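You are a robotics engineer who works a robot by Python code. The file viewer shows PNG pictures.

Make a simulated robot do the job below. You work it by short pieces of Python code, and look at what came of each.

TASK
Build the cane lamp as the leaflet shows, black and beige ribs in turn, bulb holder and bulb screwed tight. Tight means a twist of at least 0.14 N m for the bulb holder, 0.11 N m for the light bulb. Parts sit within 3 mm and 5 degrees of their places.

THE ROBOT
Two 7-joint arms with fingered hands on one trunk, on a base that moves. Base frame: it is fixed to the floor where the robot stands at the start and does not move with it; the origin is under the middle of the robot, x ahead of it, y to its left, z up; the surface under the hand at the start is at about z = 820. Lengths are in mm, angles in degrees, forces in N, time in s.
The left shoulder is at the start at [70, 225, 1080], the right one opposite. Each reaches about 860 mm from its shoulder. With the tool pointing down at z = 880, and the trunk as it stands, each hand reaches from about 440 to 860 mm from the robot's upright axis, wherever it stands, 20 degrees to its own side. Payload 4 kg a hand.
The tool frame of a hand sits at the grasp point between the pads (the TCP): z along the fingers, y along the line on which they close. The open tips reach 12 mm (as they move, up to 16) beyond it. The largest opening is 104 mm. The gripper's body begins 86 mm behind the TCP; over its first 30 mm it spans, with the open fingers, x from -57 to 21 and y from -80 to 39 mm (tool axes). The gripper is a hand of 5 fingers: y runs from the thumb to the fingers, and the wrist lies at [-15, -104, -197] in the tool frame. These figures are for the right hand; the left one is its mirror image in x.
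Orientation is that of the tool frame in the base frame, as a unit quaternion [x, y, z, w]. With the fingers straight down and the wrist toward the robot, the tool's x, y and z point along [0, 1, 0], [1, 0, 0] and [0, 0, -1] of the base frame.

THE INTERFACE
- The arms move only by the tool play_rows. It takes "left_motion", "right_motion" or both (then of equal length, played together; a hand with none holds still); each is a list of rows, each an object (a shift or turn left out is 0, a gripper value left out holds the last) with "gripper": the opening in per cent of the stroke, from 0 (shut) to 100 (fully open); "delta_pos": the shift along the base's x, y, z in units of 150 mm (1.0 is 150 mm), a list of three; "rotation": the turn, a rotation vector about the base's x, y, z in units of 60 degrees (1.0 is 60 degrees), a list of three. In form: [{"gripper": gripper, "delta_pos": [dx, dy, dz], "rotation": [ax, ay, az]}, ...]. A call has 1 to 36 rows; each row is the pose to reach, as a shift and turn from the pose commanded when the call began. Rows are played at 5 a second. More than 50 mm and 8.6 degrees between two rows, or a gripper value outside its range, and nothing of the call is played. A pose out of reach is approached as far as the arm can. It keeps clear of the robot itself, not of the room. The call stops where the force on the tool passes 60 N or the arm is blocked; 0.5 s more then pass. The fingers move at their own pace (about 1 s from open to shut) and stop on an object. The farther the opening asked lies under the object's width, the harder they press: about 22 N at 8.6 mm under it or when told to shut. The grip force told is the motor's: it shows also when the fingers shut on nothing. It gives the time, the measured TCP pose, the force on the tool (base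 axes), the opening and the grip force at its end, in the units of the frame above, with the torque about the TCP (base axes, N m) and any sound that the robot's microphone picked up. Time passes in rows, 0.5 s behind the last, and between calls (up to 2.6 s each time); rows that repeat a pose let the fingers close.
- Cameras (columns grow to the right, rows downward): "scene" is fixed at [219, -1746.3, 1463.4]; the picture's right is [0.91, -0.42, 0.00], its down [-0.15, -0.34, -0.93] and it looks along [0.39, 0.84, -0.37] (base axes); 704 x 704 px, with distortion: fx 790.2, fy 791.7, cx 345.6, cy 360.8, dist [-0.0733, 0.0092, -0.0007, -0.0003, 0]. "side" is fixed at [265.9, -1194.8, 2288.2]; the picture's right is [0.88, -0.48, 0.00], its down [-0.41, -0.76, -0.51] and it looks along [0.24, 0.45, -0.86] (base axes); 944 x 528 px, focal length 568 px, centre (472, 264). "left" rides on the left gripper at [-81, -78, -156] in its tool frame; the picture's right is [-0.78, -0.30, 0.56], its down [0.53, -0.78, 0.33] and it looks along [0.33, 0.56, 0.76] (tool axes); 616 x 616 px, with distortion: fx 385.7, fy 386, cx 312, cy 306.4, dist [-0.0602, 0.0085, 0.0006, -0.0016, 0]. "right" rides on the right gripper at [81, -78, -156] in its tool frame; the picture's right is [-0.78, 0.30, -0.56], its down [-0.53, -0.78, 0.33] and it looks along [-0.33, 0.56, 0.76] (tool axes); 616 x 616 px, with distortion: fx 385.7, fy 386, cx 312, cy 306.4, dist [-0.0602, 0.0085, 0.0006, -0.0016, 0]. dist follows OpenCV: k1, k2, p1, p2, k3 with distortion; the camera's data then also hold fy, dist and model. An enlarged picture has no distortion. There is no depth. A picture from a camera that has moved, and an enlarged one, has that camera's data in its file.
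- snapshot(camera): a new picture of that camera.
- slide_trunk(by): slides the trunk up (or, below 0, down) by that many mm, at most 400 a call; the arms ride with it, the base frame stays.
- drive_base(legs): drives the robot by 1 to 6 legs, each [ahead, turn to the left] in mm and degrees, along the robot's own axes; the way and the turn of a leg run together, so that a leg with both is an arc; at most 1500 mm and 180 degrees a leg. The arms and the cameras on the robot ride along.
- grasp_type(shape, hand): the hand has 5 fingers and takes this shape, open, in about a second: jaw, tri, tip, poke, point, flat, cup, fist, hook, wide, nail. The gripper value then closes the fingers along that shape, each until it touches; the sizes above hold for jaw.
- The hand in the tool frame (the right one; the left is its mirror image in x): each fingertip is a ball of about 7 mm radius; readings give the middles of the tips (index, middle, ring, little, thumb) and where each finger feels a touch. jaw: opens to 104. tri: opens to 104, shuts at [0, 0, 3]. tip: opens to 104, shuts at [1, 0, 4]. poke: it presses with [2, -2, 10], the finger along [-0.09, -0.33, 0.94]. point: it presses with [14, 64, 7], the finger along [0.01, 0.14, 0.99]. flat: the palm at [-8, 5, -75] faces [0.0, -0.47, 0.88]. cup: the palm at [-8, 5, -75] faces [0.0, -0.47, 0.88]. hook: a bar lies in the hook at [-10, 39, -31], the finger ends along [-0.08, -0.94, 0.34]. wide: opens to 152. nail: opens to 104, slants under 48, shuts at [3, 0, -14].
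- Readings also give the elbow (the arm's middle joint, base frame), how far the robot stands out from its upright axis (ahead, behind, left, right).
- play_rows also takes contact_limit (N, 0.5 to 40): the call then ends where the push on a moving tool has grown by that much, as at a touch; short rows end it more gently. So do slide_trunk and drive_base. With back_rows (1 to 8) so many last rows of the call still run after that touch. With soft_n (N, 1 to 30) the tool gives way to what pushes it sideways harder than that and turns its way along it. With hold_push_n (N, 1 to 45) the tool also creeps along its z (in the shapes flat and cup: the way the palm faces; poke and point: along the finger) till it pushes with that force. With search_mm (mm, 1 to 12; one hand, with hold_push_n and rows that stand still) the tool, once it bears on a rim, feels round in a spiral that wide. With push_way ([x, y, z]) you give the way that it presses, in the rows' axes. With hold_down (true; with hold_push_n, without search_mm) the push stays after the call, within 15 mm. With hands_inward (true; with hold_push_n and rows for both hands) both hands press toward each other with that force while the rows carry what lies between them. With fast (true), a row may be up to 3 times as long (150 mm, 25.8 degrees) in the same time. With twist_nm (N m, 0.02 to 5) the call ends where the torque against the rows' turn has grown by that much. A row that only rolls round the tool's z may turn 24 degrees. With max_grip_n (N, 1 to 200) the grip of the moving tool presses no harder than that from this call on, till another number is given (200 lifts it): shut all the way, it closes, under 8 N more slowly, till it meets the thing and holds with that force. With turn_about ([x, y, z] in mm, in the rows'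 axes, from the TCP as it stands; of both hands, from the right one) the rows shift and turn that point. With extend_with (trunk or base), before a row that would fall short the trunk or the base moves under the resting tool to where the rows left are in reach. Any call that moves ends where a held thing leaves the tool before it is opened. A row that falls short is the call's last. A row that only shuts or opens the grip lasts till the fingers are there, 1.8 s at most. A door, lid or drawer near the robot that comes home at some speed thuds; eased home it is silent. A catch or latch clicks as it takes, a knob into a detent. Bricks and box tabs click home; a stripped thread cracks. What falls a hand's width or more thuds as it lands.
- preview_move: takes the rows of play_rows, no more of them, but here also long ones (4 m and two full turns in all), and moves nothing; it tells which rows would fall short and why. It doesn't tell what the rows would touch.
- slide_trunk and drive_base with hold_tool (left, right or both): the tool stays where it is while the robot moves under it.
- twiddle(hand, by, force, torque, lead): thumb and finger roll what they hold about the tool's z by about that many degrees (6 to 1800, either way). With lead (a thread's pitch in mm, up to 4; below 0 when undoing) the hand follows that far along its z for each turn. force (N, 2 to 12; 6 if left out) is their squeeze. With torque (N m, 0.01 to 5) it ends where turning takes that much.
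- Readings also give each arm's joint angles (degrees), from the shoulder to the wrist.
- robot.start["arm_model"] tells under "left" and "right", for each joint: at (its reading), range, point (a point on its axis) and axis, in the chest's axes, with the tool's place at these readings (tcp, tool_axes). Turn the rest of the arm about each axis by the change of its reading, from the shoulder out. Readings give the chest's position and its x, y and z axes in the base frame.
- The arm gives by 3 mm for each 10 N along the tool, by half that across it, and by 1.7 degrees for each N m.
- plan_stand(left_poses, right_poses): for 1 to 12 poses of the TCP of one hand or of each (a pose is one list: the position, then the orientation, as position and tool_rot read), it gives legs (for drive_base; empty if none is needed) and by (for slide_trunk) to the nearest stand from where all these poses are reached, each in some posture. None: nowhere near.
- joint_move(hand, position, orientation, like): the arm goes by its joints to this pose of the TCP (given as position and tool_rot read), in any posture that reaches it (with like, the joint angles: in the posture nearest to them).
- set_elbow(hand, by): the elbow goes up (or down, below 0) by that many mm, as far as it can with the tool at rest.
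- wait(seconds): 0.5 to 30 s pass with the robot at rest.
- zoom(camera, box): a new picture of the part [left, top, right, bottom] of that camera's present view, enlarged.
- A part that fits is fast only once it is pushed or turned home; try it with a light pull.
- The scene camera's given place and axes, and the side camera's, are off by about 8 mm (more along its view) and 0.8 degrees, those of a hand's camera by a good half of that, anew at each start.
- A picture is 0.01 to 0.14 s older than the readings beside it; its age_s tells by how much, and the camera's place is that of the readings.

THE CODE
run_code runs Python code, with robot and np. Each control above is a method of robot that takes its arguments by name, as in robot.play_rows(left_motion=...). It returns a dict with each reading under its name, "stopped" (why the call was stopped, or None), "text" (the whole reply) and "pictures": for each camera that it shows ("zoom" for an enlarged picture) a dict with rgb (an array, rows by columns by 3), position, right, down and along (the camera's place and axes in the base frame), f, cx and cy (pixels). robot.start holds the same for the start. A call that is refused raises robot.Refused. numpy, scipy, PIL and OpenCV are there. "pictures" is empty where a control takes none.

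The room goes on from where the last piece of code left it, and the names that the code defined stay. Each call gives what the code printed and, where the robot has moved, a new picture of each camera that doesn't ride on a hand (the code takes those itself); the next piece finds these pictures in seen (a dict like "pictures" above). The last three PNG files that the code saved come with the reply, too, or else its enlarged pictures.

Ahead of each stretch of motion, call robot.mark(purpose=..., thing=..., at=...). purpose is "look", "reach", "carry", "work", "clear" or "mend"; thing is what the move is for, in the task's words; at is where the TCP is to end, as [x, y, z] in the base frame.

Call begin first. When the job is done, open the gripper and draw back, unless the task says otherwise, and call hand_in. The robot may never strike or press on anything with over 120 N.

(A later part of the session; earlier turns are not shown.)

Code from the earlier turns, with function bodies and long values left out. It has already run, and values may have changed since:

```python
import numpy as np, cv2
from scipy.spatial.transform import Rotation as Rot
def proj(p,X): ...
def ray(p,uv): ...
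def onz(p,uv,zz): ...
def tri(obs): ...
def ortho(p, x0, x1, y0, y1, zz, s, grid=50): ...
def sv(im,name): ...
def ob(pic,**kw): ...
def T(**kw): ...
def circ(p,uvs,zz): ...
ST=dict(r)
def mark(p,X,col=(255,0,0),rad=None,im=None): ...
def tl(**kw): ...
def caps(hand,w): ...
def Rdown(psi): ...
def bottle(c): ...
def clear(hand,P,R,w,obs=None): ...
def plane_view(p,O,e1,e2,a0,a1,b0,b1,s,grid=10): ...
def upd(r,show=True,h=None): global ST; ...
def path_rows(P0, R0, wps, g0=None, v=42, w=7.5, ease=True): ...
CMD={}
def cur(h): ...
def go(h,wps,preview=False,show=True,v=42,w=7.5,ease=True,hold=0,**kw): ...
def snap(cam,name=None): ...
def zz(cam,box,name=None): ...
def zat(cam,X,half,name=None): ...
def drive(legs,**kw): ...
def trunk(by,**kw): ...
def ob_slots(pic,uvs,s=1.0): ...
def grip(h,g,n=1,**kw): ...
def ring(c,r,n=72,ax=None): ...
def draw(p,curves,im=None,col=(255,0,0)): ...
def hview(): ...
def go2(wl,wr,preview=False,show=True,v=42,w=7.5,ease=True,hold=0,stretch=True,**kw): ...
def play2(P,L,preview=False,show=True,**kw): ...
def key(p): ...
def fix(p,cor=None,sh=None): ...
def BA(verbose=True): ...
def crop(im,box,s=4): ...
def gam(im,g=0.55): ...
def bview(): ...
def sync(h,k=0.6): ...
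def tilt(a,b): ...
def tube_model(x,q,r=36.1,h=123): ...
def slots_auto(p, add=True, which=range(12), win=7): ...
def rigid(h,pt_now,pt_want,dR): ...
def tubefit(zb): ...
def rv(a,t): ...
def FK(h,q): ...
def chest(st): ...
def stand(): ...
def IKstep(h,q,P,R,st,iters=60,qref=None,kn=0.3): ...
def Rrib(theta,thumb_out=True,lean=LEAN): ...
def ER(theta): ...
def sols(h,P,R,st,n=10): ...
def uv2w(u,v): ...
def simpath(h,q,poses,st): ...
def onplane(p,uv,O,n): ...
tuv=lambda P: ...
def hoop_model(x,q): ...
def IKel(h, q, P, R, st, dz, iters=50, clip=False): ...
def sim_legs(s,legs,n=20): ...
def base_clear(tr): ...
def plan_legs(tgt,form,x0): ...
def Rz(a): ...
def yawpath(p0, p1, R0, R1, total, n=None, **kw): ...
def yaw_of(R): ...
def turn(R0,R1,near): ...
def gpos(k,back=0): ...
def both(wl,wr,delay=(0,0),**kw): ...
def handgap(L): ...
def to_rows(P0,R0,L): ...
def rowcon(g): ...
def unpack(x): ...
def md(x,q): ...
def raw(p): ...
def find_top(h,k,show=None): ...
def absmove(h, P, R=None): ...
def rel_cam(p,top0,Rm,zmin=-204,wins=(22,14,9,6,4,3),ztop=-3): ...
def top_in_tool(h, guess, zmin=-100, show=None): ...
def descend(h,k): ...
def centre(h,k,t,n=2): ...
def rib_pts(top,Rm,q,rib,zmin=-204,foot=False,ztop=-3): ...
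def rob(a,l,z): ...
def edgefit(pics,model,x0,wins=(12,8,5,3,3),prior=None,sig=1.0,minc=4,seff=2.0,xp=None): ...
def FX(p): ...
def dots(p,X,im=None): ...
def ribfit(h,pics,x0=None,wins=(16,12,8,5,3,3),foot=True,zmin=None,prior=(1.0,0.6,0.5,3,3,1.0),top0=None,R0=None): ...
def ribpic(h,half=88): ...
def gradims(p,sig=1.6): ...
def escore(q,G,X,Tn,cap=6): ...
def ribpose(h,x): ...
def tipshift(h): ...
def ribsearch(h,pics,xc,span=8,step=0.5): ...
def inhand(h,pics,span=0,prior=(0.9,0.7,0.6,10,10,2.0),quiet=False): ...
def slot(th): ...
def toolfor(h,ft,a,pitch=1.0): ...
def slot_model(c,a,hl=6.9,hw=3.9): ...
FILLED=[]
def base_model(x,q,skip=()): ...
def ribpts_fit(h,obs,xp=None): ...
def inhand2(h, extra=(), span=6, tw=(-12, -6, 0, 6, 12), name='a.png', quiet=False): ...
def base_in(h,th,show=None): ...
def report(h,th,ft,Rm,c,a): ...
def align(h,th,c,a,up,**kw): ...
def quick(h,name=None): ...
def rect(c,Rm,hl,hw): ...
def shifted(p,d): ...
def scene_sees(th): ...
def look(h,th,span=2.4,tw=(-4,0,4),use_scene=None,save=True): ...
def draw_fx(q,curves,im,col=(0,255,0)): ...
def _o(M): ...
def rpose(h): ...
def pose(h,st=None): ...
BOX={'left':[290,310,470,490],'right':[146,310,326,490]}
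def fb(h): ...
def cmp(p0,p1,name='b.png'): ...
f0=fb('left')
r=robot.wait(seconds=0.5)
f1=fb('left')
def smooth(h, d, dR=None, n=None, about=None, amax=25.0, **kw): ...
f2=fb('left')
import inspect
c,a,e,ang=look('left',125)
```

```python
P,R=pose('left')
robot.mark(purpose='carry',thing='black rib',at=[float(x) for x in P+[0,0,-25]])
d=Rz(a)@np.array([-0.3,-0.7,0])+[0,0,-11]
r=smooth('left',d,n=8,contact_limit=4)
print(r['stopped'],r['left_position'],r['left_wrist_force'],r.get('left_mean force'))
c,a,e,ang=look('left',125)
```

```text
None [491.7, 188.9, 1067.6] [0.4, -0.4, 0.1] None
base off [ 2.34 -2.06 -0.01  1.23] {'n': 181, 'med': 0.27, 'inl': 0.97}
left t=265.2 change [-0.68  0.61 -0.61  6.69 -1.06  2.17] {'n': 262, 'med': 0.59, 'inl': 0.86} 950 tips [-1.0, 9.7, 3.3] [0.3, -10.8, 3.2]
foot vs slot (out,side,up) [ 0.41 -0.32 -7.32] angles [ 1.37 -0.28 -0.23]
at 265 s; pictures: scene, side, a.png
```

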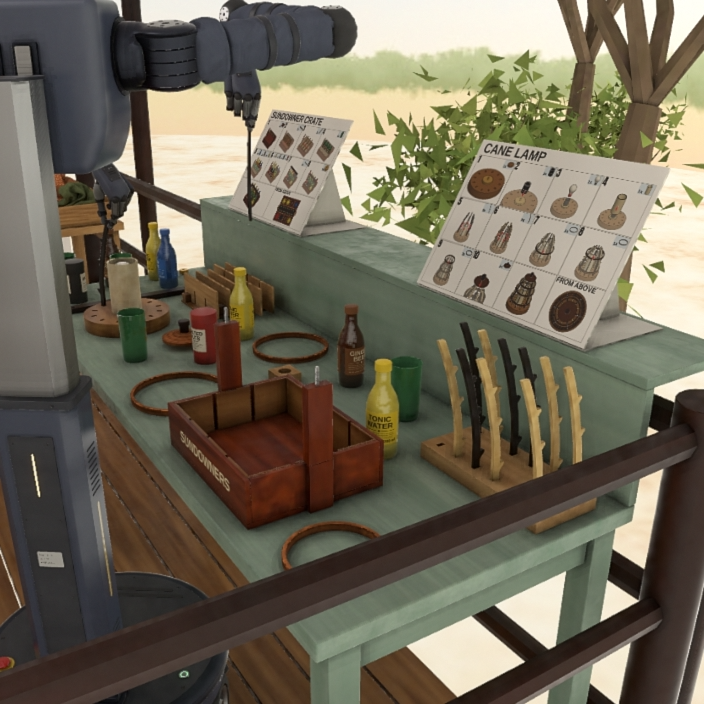

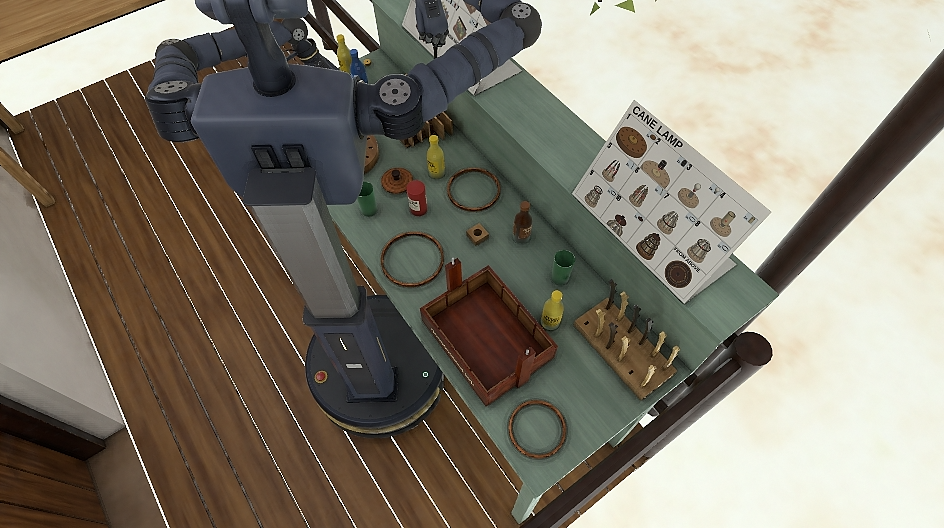

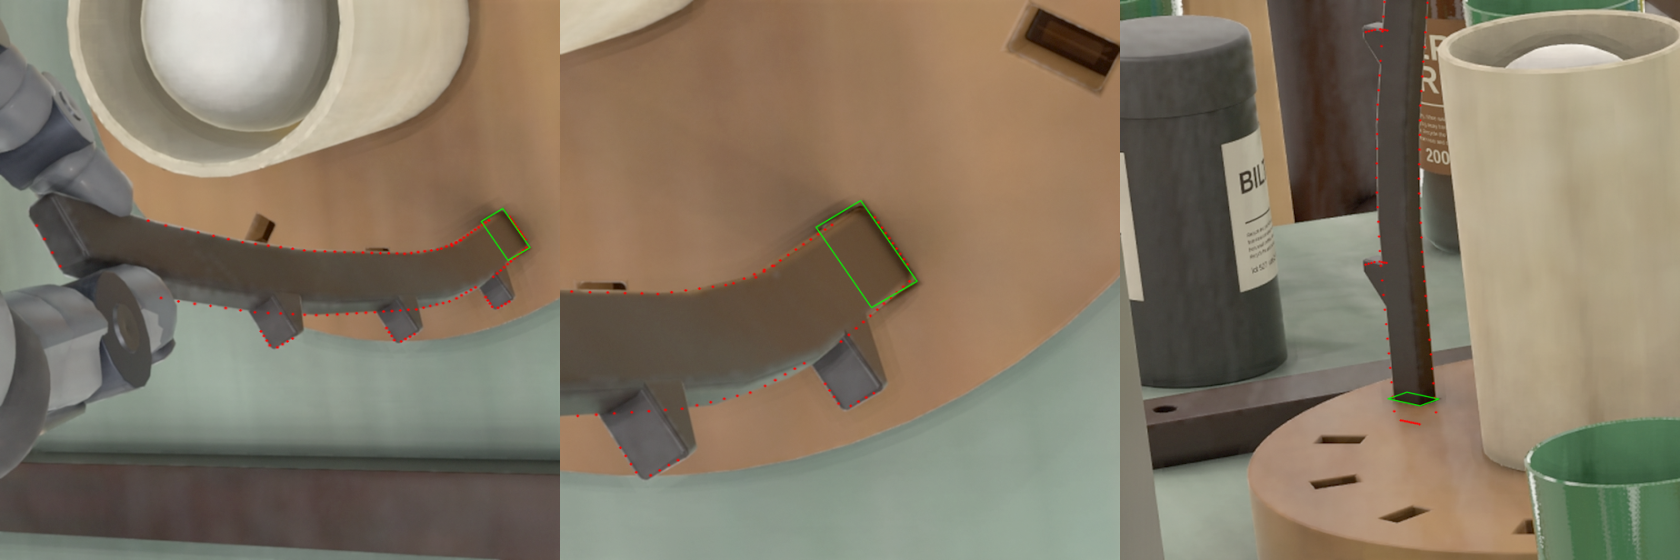

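```python
r=smooth('left',[0,0,-20],n=8,contact_limit=4)
print(r['text'])
c,a,e,ang=look('left',125)
```

```text
STOPPED stopped in row 7 (left hand): the force on the tool changed by as much as was asked; the commanded pose now lies on the row's line, as far along as the tool got
time: 267.2
left_position: [491.8, 189.1, 1053.8]
left_tool_rot: [0.941, 0.284, -0.007, -0.187]
left_wrist_force: [-0.5, -0.5, 0.1]
left_moment: [0.01, 0.03, -0.04]
left_grip_width: 6.8
left_grasp_force: 6.4
left_shape: tip
left_fingertips: [[-1.0, 9.7, 3.3], [7.7, -2.5, -59.2], [24.9, -4.4, -64.4], [37.0, -5.5, -70.2], [0.3, -10.8, 3.2]]
left_touch: [[-1.2, 6.3, 4.6], -, -, -, [0.3, -6.3, 3.1]]
left_joint angles: [68.7, 24.9, -88.5, 82.0, 84.3, -68.1, -66.0]
left_elbow: [167.3, 166.0, 1336.0]
right_position: [787.3, -23.1, 1298.8]
right_tool_rot: [0.978, -0.073, 0.013, -0.195]
right_wrist_force: [0.0, 0.3, -0.2]
right_moment: [0.02, 0.03, -0.01]
right_grip_width: 8.4
right_grasp_force: 5.5
right_shape: tip
right_fingertips: [[1.4, 11.1, 4.2], [-8.0, -2.1, -59.4], [-25.4, -4.4, -66.2], [-37.3, -6.2, -70.9], [0.4, -10.1, 2.7]]
right_touch: [[0.9, 7.0, 4.0], -, -, -, [-0.2, -5.5, 2.5]]
right_joint angles: [101.5, 55.9, -91.8, 104.1, -74.2, 108.3, 31.4]
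right_elbow: [867.3, -298.1, 1488.4]
left joints allow a turn about the tool's z of: [130.0, -180.0]
trunk travel left (down, up): [-942.0, -2.0]
robot x, y, heading: [313.5, -309.5, 62.6]
stands out: [587.0, 270.0, 413.0, 555.0]
chest position: [313.7, -308.8, 1446.0]
chest axes: [[0.4582, 0.8888, -0.0005], [-0.8888, 0.4582, 0.0], [0.0002, 0.0005, 1.0]]
stopped in row 7 (left hand): the force on the tool changed by as much as was asked; the commanded pose now lies on the row's line, as far along as the tool got
base off [-0.74 -1.83 -0.2   1.43] {'n': 175, 'med': 0.48, 'inl': 0.92}
left t=267.2 change [-0.78  1.12  1.56  5.79 -1.42  4.26] {'n': 244, 'med': 0.68, 'inl': 0.86} 875 tips [-1.0, 9.7, 3.3] [0.3, -10.8, 3.2]
foot vs slot (out,side,up) [  0.52  -1.58 -18.48] angles [ 0.49 -0.63  1.89]
at 267 s; pictures: scene, side, a.png
```

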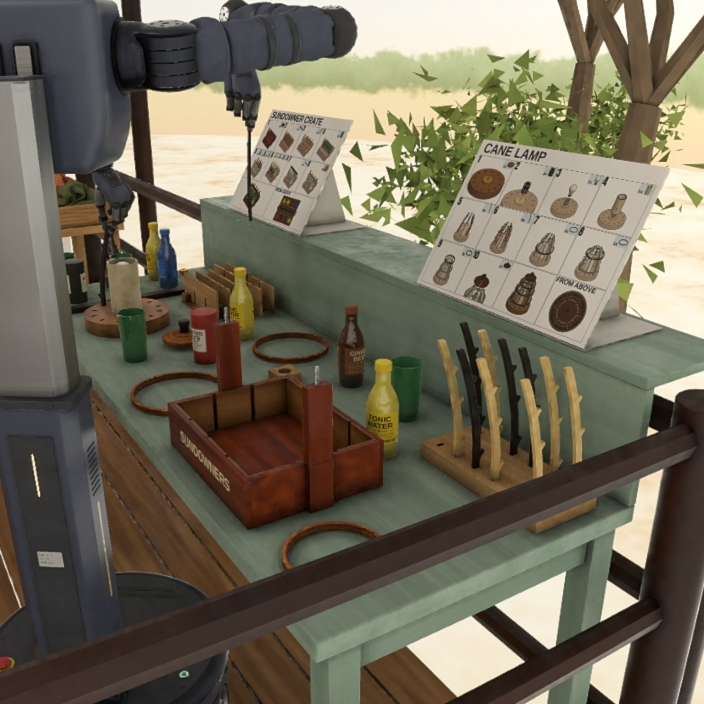

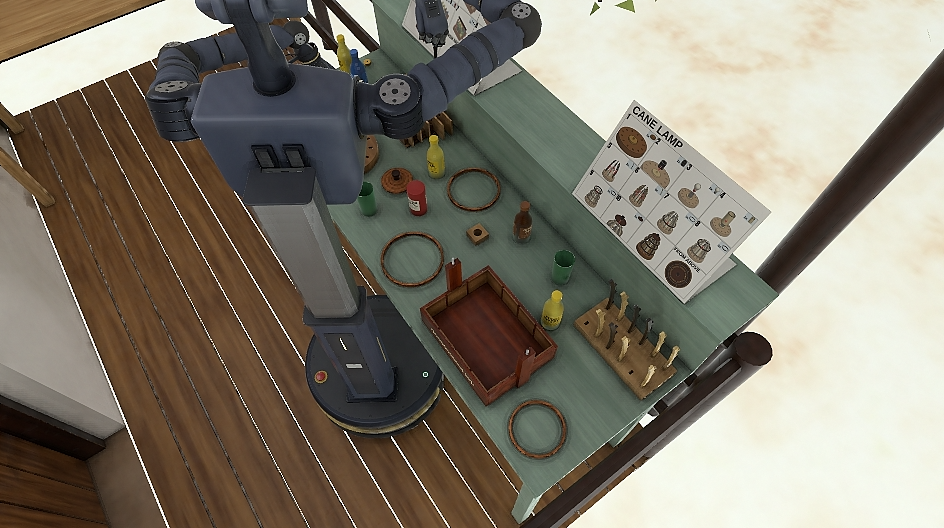

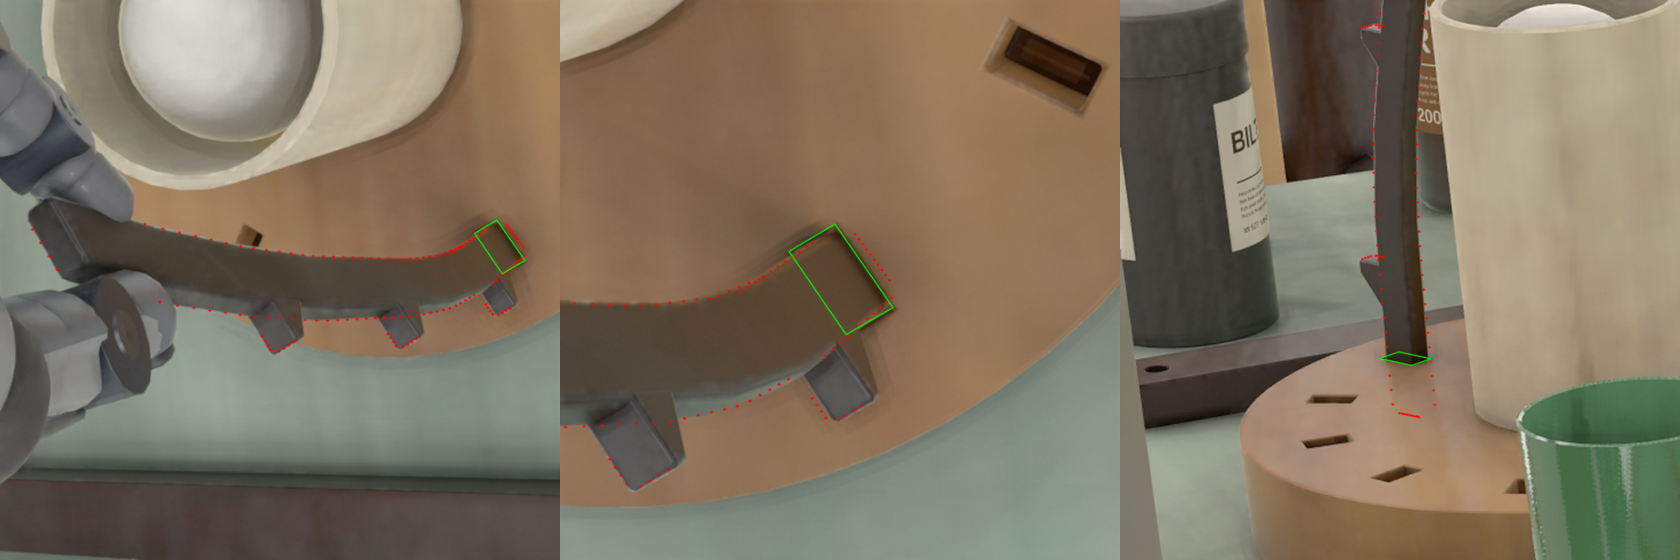

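```python
p=zat('left',slot(95)[0]+[0,0,-5],16)
sv(gam(p['rgb'],0.5),'a.png')
p2=zat('left',slot(65)[0]+[0,0,-5],16)
sv(gam(p2['rgb'],0.5),'b.png')
q=robot.zoom(camera='scene',box=[440,195,560,315])['pictures']['zoom']; sv(q['rgb'],'c.png')
print(pose('left'), p['position'])
for th in (65,95,125,155): print(th,slot(th))
```

```text
(array([ 490.74,  187.63, 1054.34]), array([[ 0.84,  0.53, -0.12],
       [ 0.53, -0.77,  0.35],
       [ 0.09, -0.35, -0.93]])) [ 399.8  150.2 1219.6]
65 (array([543.6 , 226.39, 853.95]), np.float64(64.9583566574532))
95 (array([502.63, 233.65, 853.95]), np.float64(94.9583566574532))
125 (array([463.52, 219.44, 853.95]), np.float64(124.9583566574532))
155 (array([436.75, 187.59, 853.95]), np.float64(154.95835665745318))
at 267 s; pictures: a.png, b.png, c.png
```

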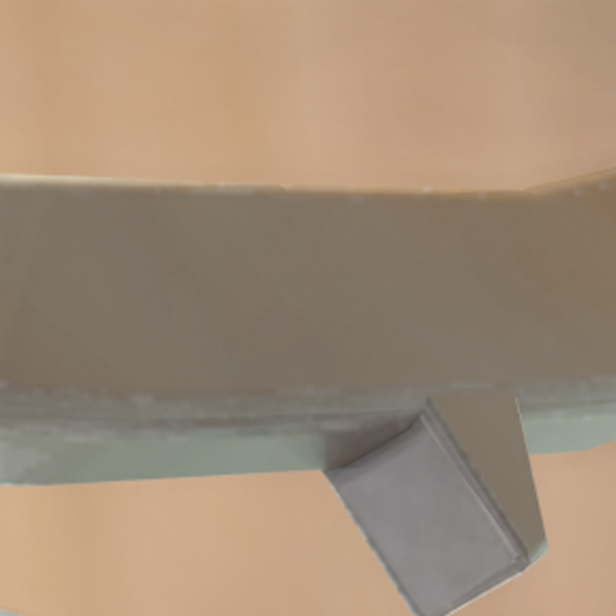

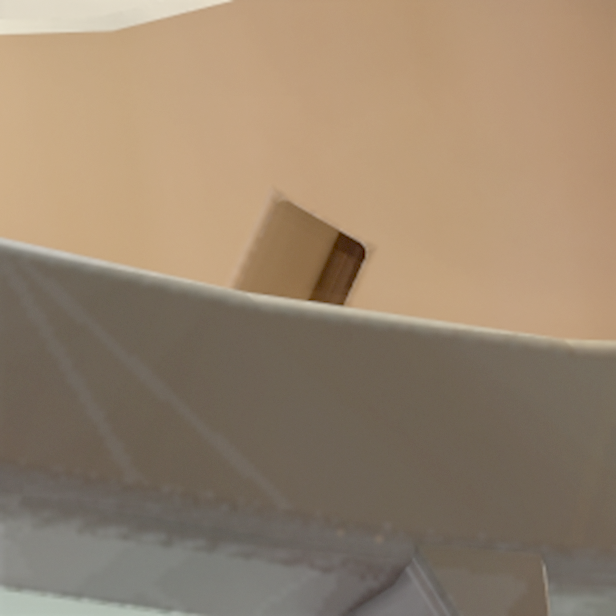

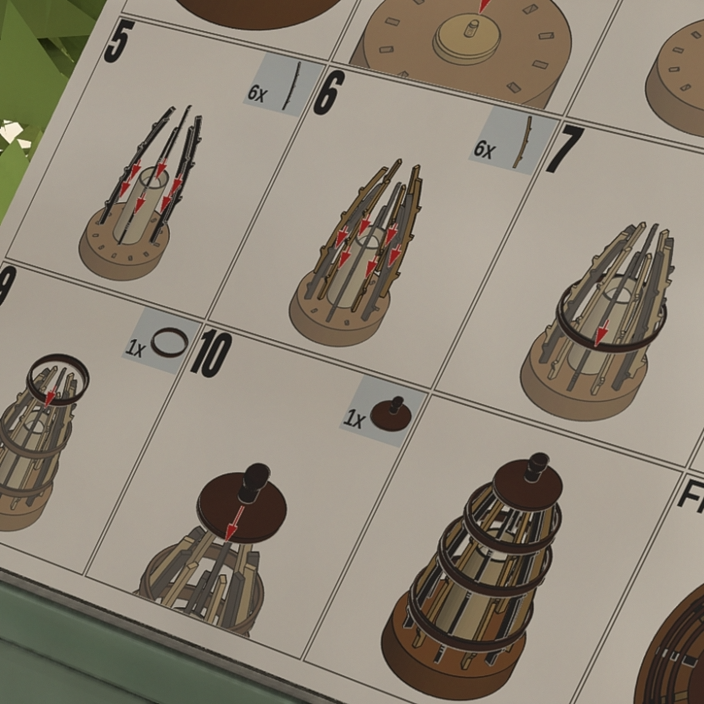

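```python
ims=[]
off=c-slot(125)[0]
for th in (65,155,185,215):
    cc,aa=slot(th); cc=cc+off
    p=zat('left',cc+[0,0,-3],16); q=FX(p); im=gam(p['rgb'],0.5).copy()
    for dep,col in ((0,(0,255,0)),(20,(255,0,0)),(27,(0,0,255))):
        X=np.array([cc+Rz(aa)@np.array([sx*6.9,sy*3.9,-dep]) for sx,sy in ((1,1),(1,-1),(-1,-1),(-1,1))])
        uv=np.array([proj(q,x) for x in X]).reshape(-1,2)
        cv2.polylines(im,[np.round(uv).astype(np.int32)],True,col,1)
    ims.append(im)
sv(np.vstack([np.hstack(ims[:2]),np.hstack(ims[2:])]),'a.png')
```

```text
at 267 s; pictures: a.png
```

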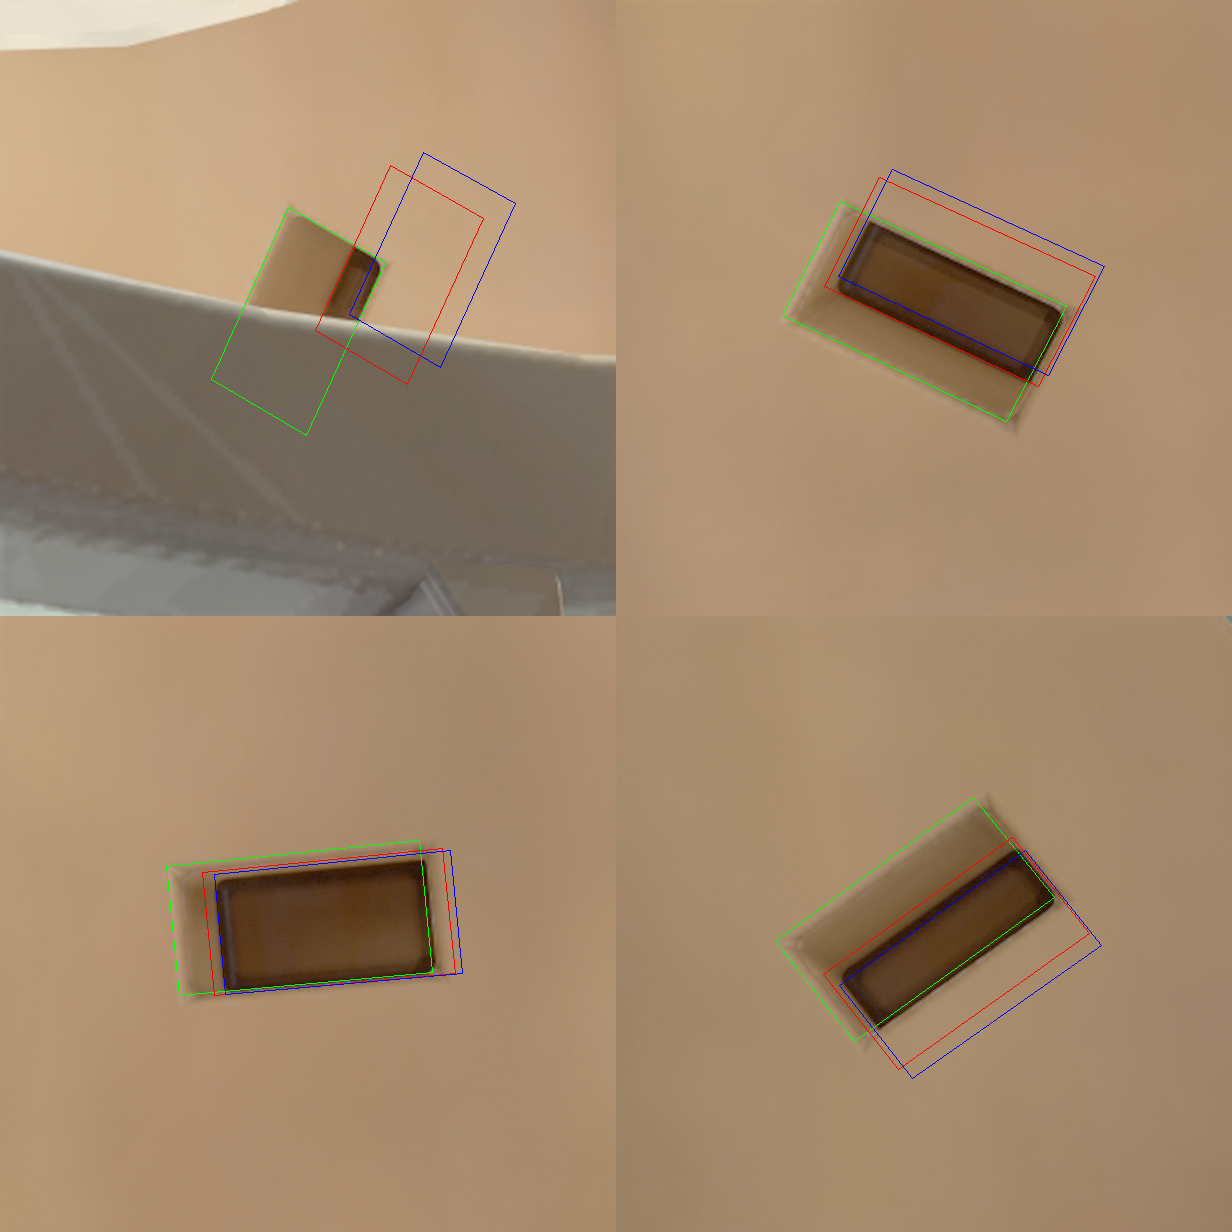

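```python
P,R=pose('left')
robot.mark(purpose='work',thing='black rib',at=[float(x) for x in P+[0,0,-2]])
r=robot.play_rows(left_motion=[{'gripper':0}]*6,max_grip_n=12,hold_push_n=7,push_way=[0,0,-1]); upd(r,False); CMD.pop('left',None)
print(r['text'])
c,a,e,ang=look('left',125)
```

```text
time: 268.6
left_position: [493.0, 187.3, 1050.6]
left_tool_rot: [0.94, 0.284, -0.005, -0.188]
left_wrist_force: [0.2, -1.1, 6.2]
left_mean force: [0.32, -0.05, 4.47]
left_moment: [0.04, 0.01, 0.03]
left_grip_width: 8.5
left_grasp_force: 12.7
left_shape: tip
left_fingertips: [[0.0, 8.9, 3.6], [7.6, -1.8, -58.2], [24.9, -4.4, -64.4], [36.9, -5.5, -70.3], [0.3, -10.8, 3.2]]
left_touch: [[-0.6, 5.9, 3.0], -, -, -, [-0.4, -6.1, 3.1]]
left_joint angles: [68.4, 24.8, -88.5, 81.7, 84.1, -67.8, -66.2]
left_elbow: [168.0, 166.6, 1335.1]
right_position: [786.9, -23.9, 1299.8]
right_tool_rot: [0.978, -0.073, 0.014, -0.195]
right_wrist_force: [-0.6, -0.3, 0.3]
right_mean force: [0.19, 0.0, -0.05]
right_moment: [-0.04, 0.01, -0.03]
right_grip_width: 8.4
right_grasp_force: 6.6
right_shape: tip
right_fingertips: [[1.4, 11.1, 4.2], [-8.0, -2.1, -59.4], [-25.4, -4.4, -66.2], [-37.3, -6.2, -70.9], [0.4, -10.1, 2.7]]
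right_touch: [[0.6, 7.0, 3.7], -, -, -, [-0.1, -4.9, 3.4]]
right_joint angles: [101.5, 55.9, -91.8, 104.1, -74.2, 108.3, 31.4]
right_elbow: [867.3, -298.1, 1488.4]
left joints allow a turn about the tool's z of: [130.0, -190.0]
trunk travel left (down, up): [-942.0, -2.0]
robot x, y, heading: [313.5, -309.5, 62.6]
stands out: [585.0, 270.0, 412.0, 556.0]
chest position: [314.7, -311.7, 1447.8]
chest axes: [[0.4582, 0.8888, 0.0007], [-0.8888, 0.4582, 0.0003], [-0.0001, -0.0008, 1.0]]
base off [-0.52 -1.51 -0.11  0.07] {'n': 175, 'med': 0.45, 'inl': 0.91}
left t=268.6 change [-0.88  1.34  3.17  6.11 -1.78  3.94] {'n': 245, 'med': 0.66, 'inl': 0.84} 876 tips [0.0, 8.9, 3.6] [0.3, -10.8, 3.2]
foot vs slot (out,side,up) [  0.51  -1.21 -18.82] angles [ 0.6  -0.97  1.61]
at 269 s; pictures: scene, side, a.png
```

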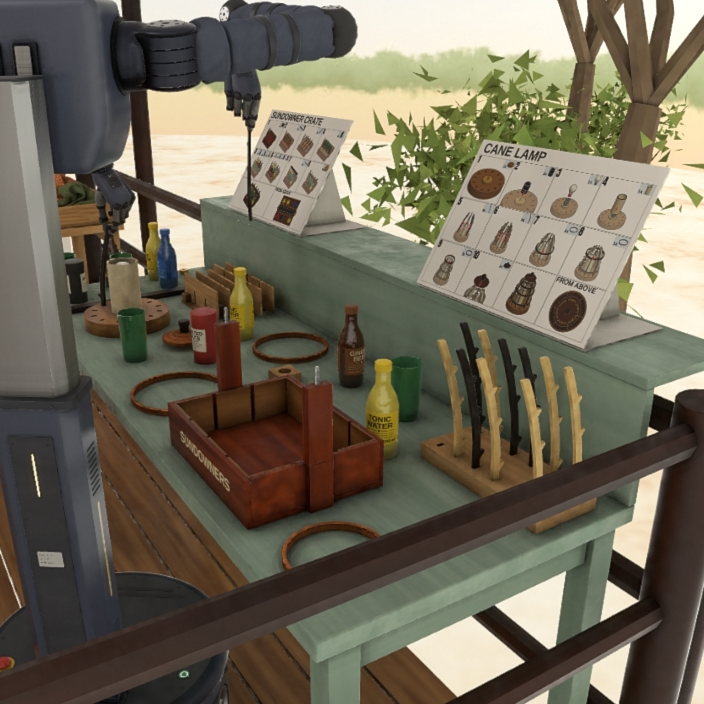

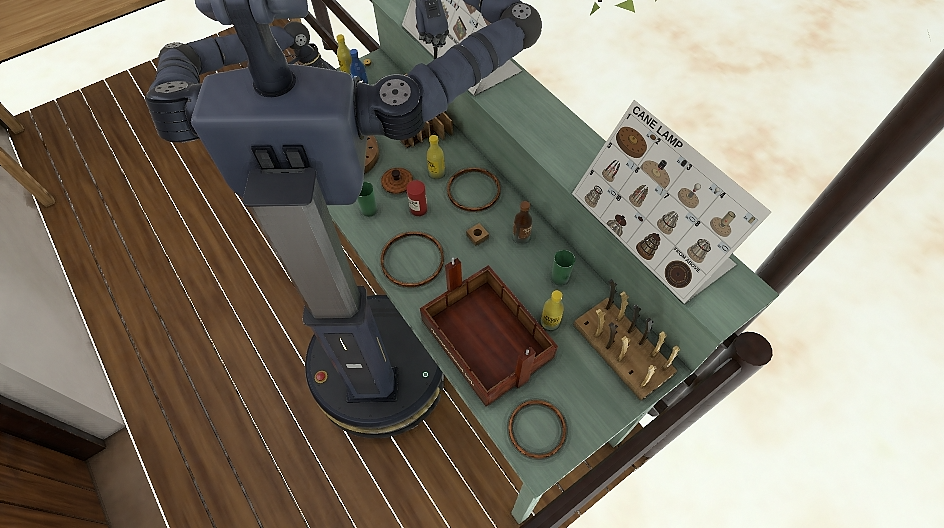

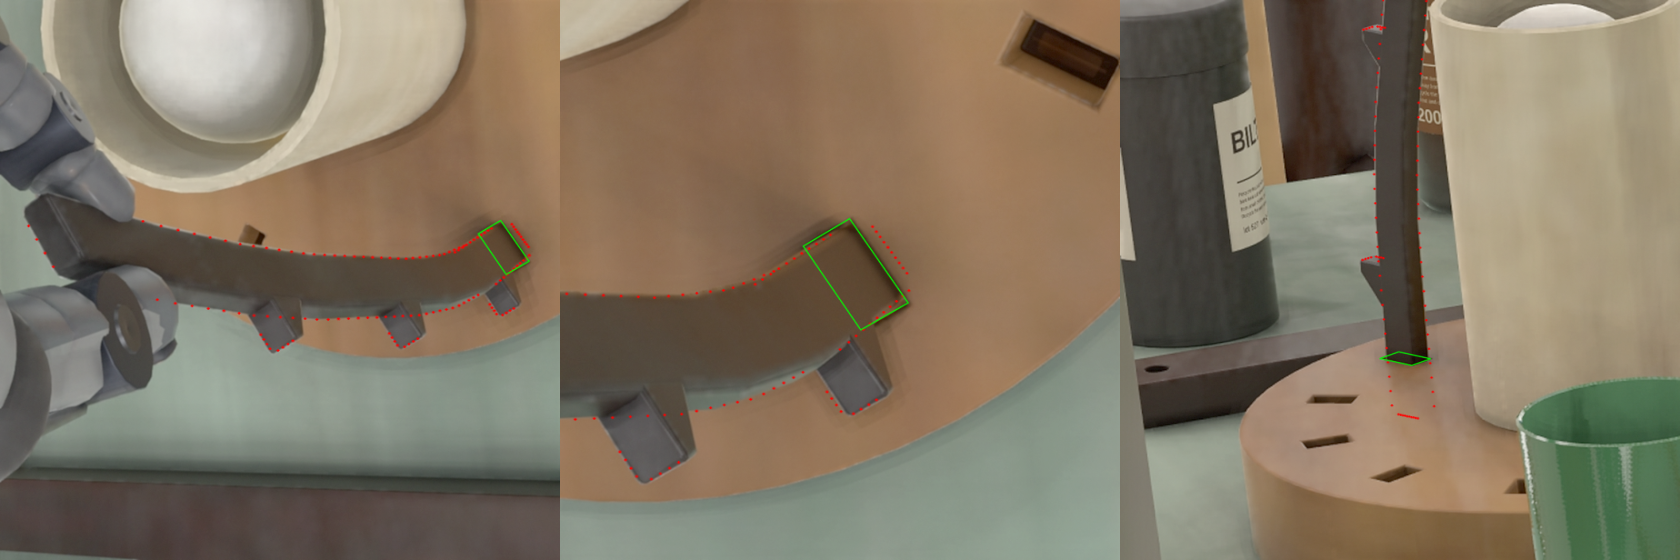

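```python
def hover(h,th,up=14):
    c,a=slot(th); return toolfor(h,c+[0,0,up],a)
def carry_to(h,th,near,up=14,zs=1296):
    # over the slot at carrying height, then straight down
    P0,R0=cur(h); Pt,Rt=hover(h,th,up); tot=turn(R0,Rt,near)
    w=yawpath(P0,[Pt[0],Pt[1],max(zs,P0[2]-15)],R0,Rt,tot); w[-1]['blend']=25
    return w+[dict(p=Pt,R=Rt,v=36)]
FILLED.append(125)
Pl,Rl=cur('left')
Rpk=Rrib(stand()[2]+18.1,lean=22.5)
wl=[dict(p=Pl-35*Rl[:,2],v=25,blend=15),dict(p=rob(470,330,1170),R=Rpk)]
wr=carry_to('right',5,-75,zs=1280)
print(wr[-1]['p'],wr[-2]['p'])
P,L=both(wl,wr,delay=(0,2)); print(handgap(L),len(L['left']))
play2(P,L,preview=True);
```

```text
[ 549.49  157.8  1086.36] [ 549.49  157.8  1283.38]
187 20
20 rows; every row is in reach
left fingertips at the last pose, as now bent (base frame): [[234.0, 254.0, 1162.0], [241.0, 240.0, 1223.0], [258.0, 236.0, 1230.0], [269.0, 234.0, 1235.0], [238.0, 272.0, 1170.0]]
right fingertips at the last pose, as now bent (base frame): [[542.0, 160.0, 1079.0], [528.0, 168.0, 1142.0], [526.0, 184.0, 1149.0], [526.0, 196.0, 1155.0], [561.0, 161.0, 1088.0]]
at 269 s; pictures: scene, side
```

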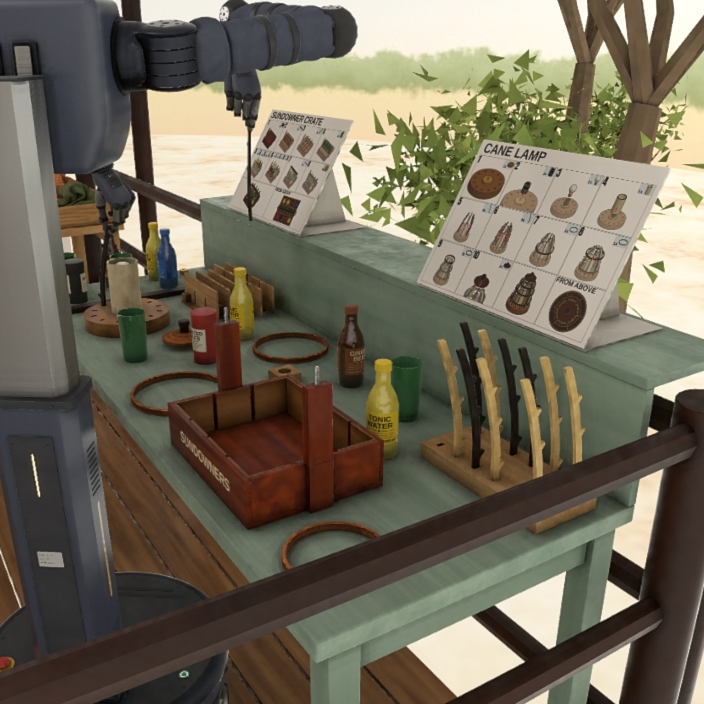

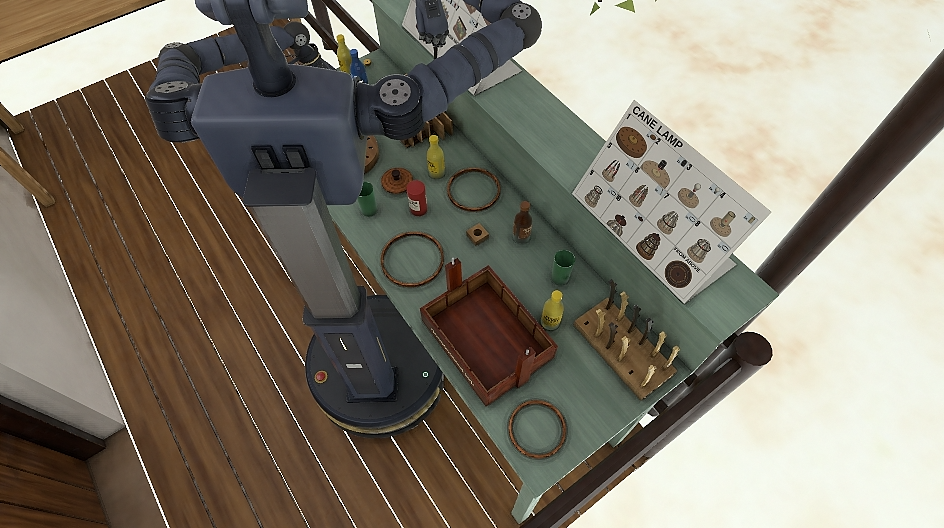

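```python
def fl(p): return [float(round(x,1)) for x in p]
robot.mark(purpose='clear',thing='black rib',at=fl(wl[-1]['p']))
r=robot.play_rows(left_motion=[{'gripper':25}]); upd(r,False); print(r['left_grip_width'],r['left_wrist_force'],r['left_position'])
Pl,Rl=cur('left')
wl=[dict(p=Pl-35*Rl[:,2],v=25,blend=15),dict(p=rob(470,330,1170),R=Rpk)]
robot.mark(purpose='carry',thing='black rib',at=fl(wr[-1]['p']))
P,L=both(wl,wr,delay=(0,2)); r=play2(P,L)
inhand2('right',name='b.png')
c,a,e,ang=look('right',5)
```

```text
23.1 [-0.3, -0.1, 0.0] [493.5, 188.2, 1057.8]
time: 276.7 | left_position: [235.6, 261.1, 1161.4] | left_tool_rot: [0.978, -0.079, 0.017, -0.192] | left_wrist_force: [0.2, 0.2, 0.2] | left_moment: [0.02, -0.01, 0.01] | left_grip_width: 23.1 | left_grasp_force: 0.0 | left_joint angles: [77.6, 60.8, -84.7, 99.9, 95.7, -93.4, -123.0] | right_position: [550.4, 157.0, 1085.1] | right_tool_rot: [0.705, -0.679, 0.137, -0.148] | right_wrist_force: [-0.1, -0.3, -0.5] | right_moment: [0.03, -0.02, 0.01] | right_grip_width: 8.5 | right_grasp_force: 6.1 | right_touch: [[0.6, 7.4, 3.7], -, -, -, [0.0, -5.2, 2.8]] | right_joint angles: [83.1, 9.7, -105.6, 72.4, -79.3, 64.3, 119.7] | left joints allow a turn about the tool's z of: [100.0, -100.0] | right joints allow a turn about the tool's z of: [30.0, -70.0] | robot x, y, heading: [313.5, -309.5, 62.6]
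right t=276.7 change [ 1.99 -1.61 -0.16 -0.54  1.9   1.5 ] {'n': 107, 'med': 0.61, 'inl': 0.79} 491 foot [589.66 157.48 863.58] tips [1.4, 11.1, 4.2] [-0.1, -9.6, 2.5]
base off [ 0.04  0.   -0.11 -1.59] {'n': 198, 'med': 0.27, 'inl': 0.94}
right t=276.7 change [ 2.62 -1.13 -3.77 -0.74  2.05  2.98] {'n': 263, 'med': 0.54, 'inl': 0.83} 919 tips [1.4, 11.1, 4.2] [-0.1, -9.6, 2.5]
foot vs slot (out,side,up) [-0.14 -2.12  7.53] angles [-0.28  0.29  0.4 ]
at 277 s; pictures: scene, side, b.png, a.png
```

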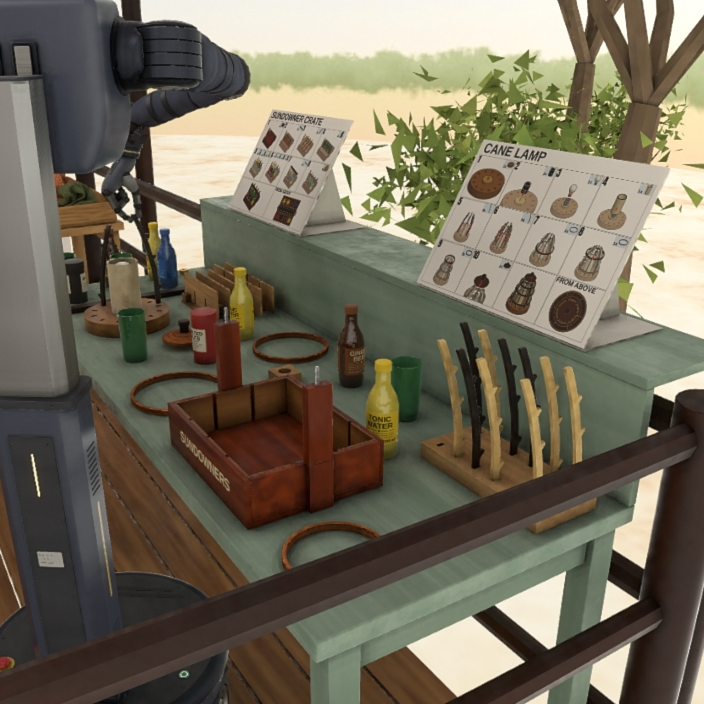

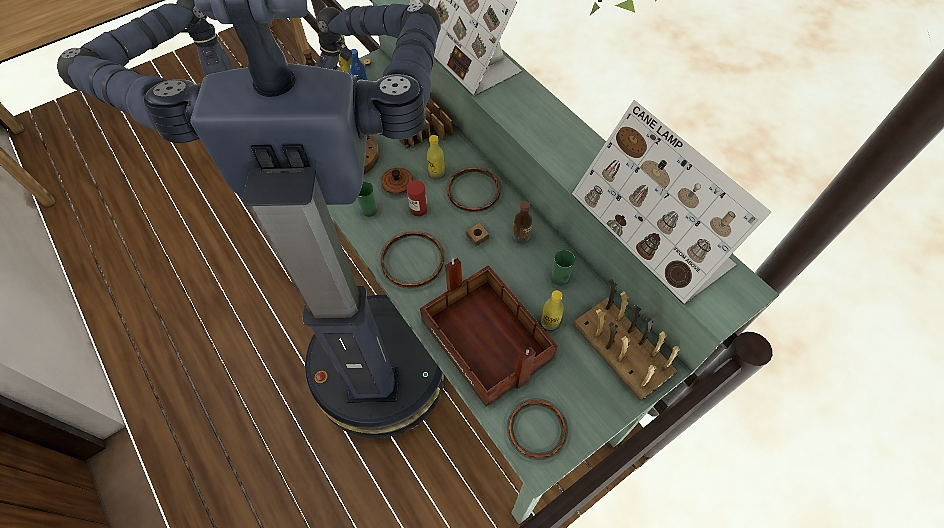

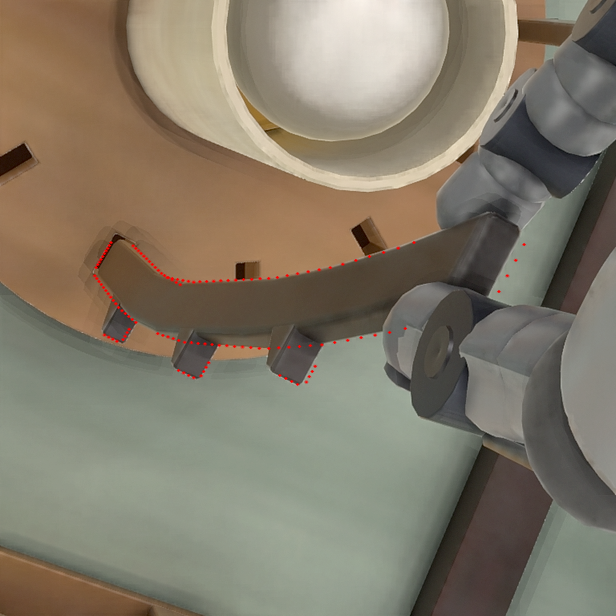

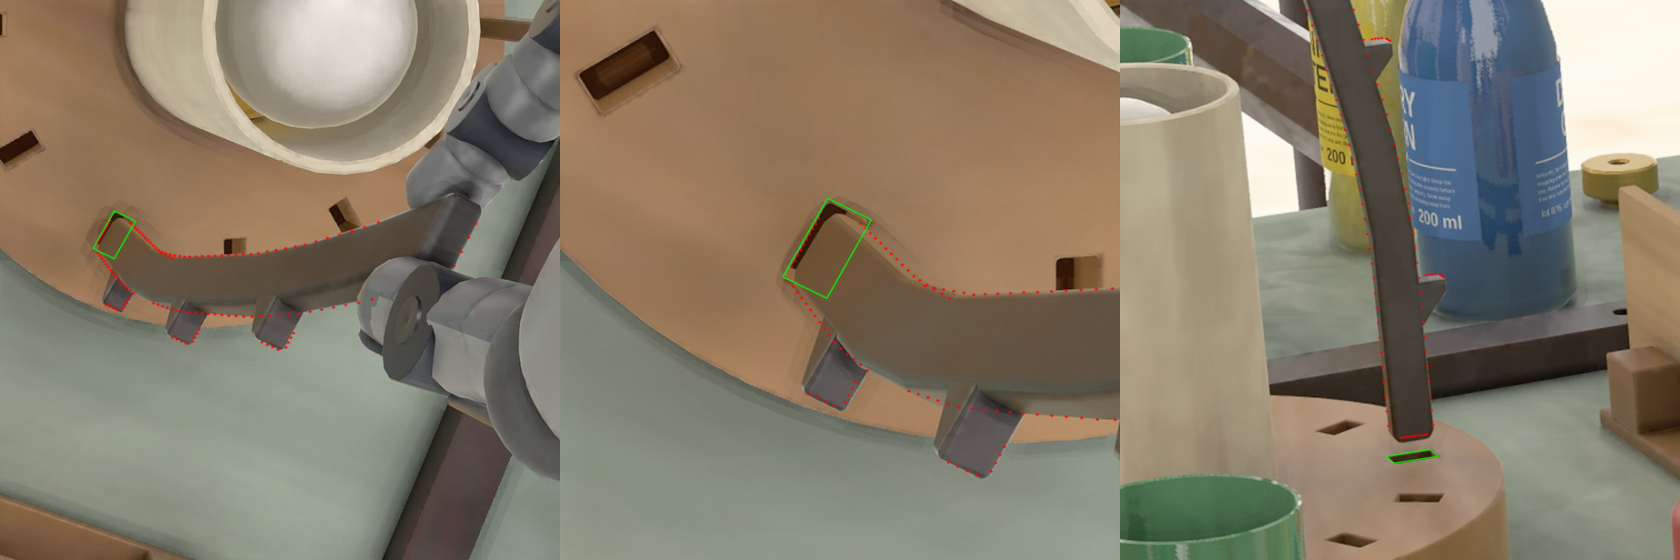

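```python
src=inspect.getsource(look).replace("prior=np.array([1.0,1.0,0.8,10,10,10])","prior=np.array([1.0,1.0,2.0 if len(pics)>2 else 1.2,10,10,10])").replace("xp=np.r_[tipshift(h),0,0,0]; xc=np.r_[xp[:3],INX[h][3:]]","xp=np.r_[tipshift(h),0,0,0]; xp[2]=INX[h][2]; xc=np.r_[xp[:3],INX[h][3:]]")
LOOKSRC=src; exec(src)
c,a,e,ang=look('right',5,save=False)
def over(h,a,e,up=3.):
    d=Rz(a)@np.array([-e[0],-e[1],min(0,up-e[2])]); return smooth(h,d)
over('right',a,e)
c,a,e,ang=look('right',5)
```

```text
base off [ 0.05  0.   -0.11 -1.56] {'n': 197, 'med': 0.27, 'inl': 0.94}
right t=276.7 change [ 2.72 -0.57 -5.28 -0.81  2.04  2.96] {'n': 269, 'med': 0.68, 'inl': 0.81} 900 tips [1.4, 11.1, 4.2] [-0.1, -9.6, 2.5]
foot vs slot (out,side,up) [ 0.01 -1.83  6.  ] angles [-0.35  0.29  0.39]
base off [ 0.43  1.02 -0.11 -2.22] {'n': 204, 'med': 0.25, 'inl': 0.94}
right t=277.9 change [ 2.54 -0.39 -5.84 -0.47  2.01  1.78] {'n': 271, 'med': 0.51, 'inl': 0.87} 942 tips [1.4, 11.1, 4.2] [-0.1, -9.6, 2.5]
foot vs slot (out,side,up) [-0.45  1.06  2.72] angles [-0.02  0.19 -0.79]
at 278 s; pictures: scene, side, a.png
```

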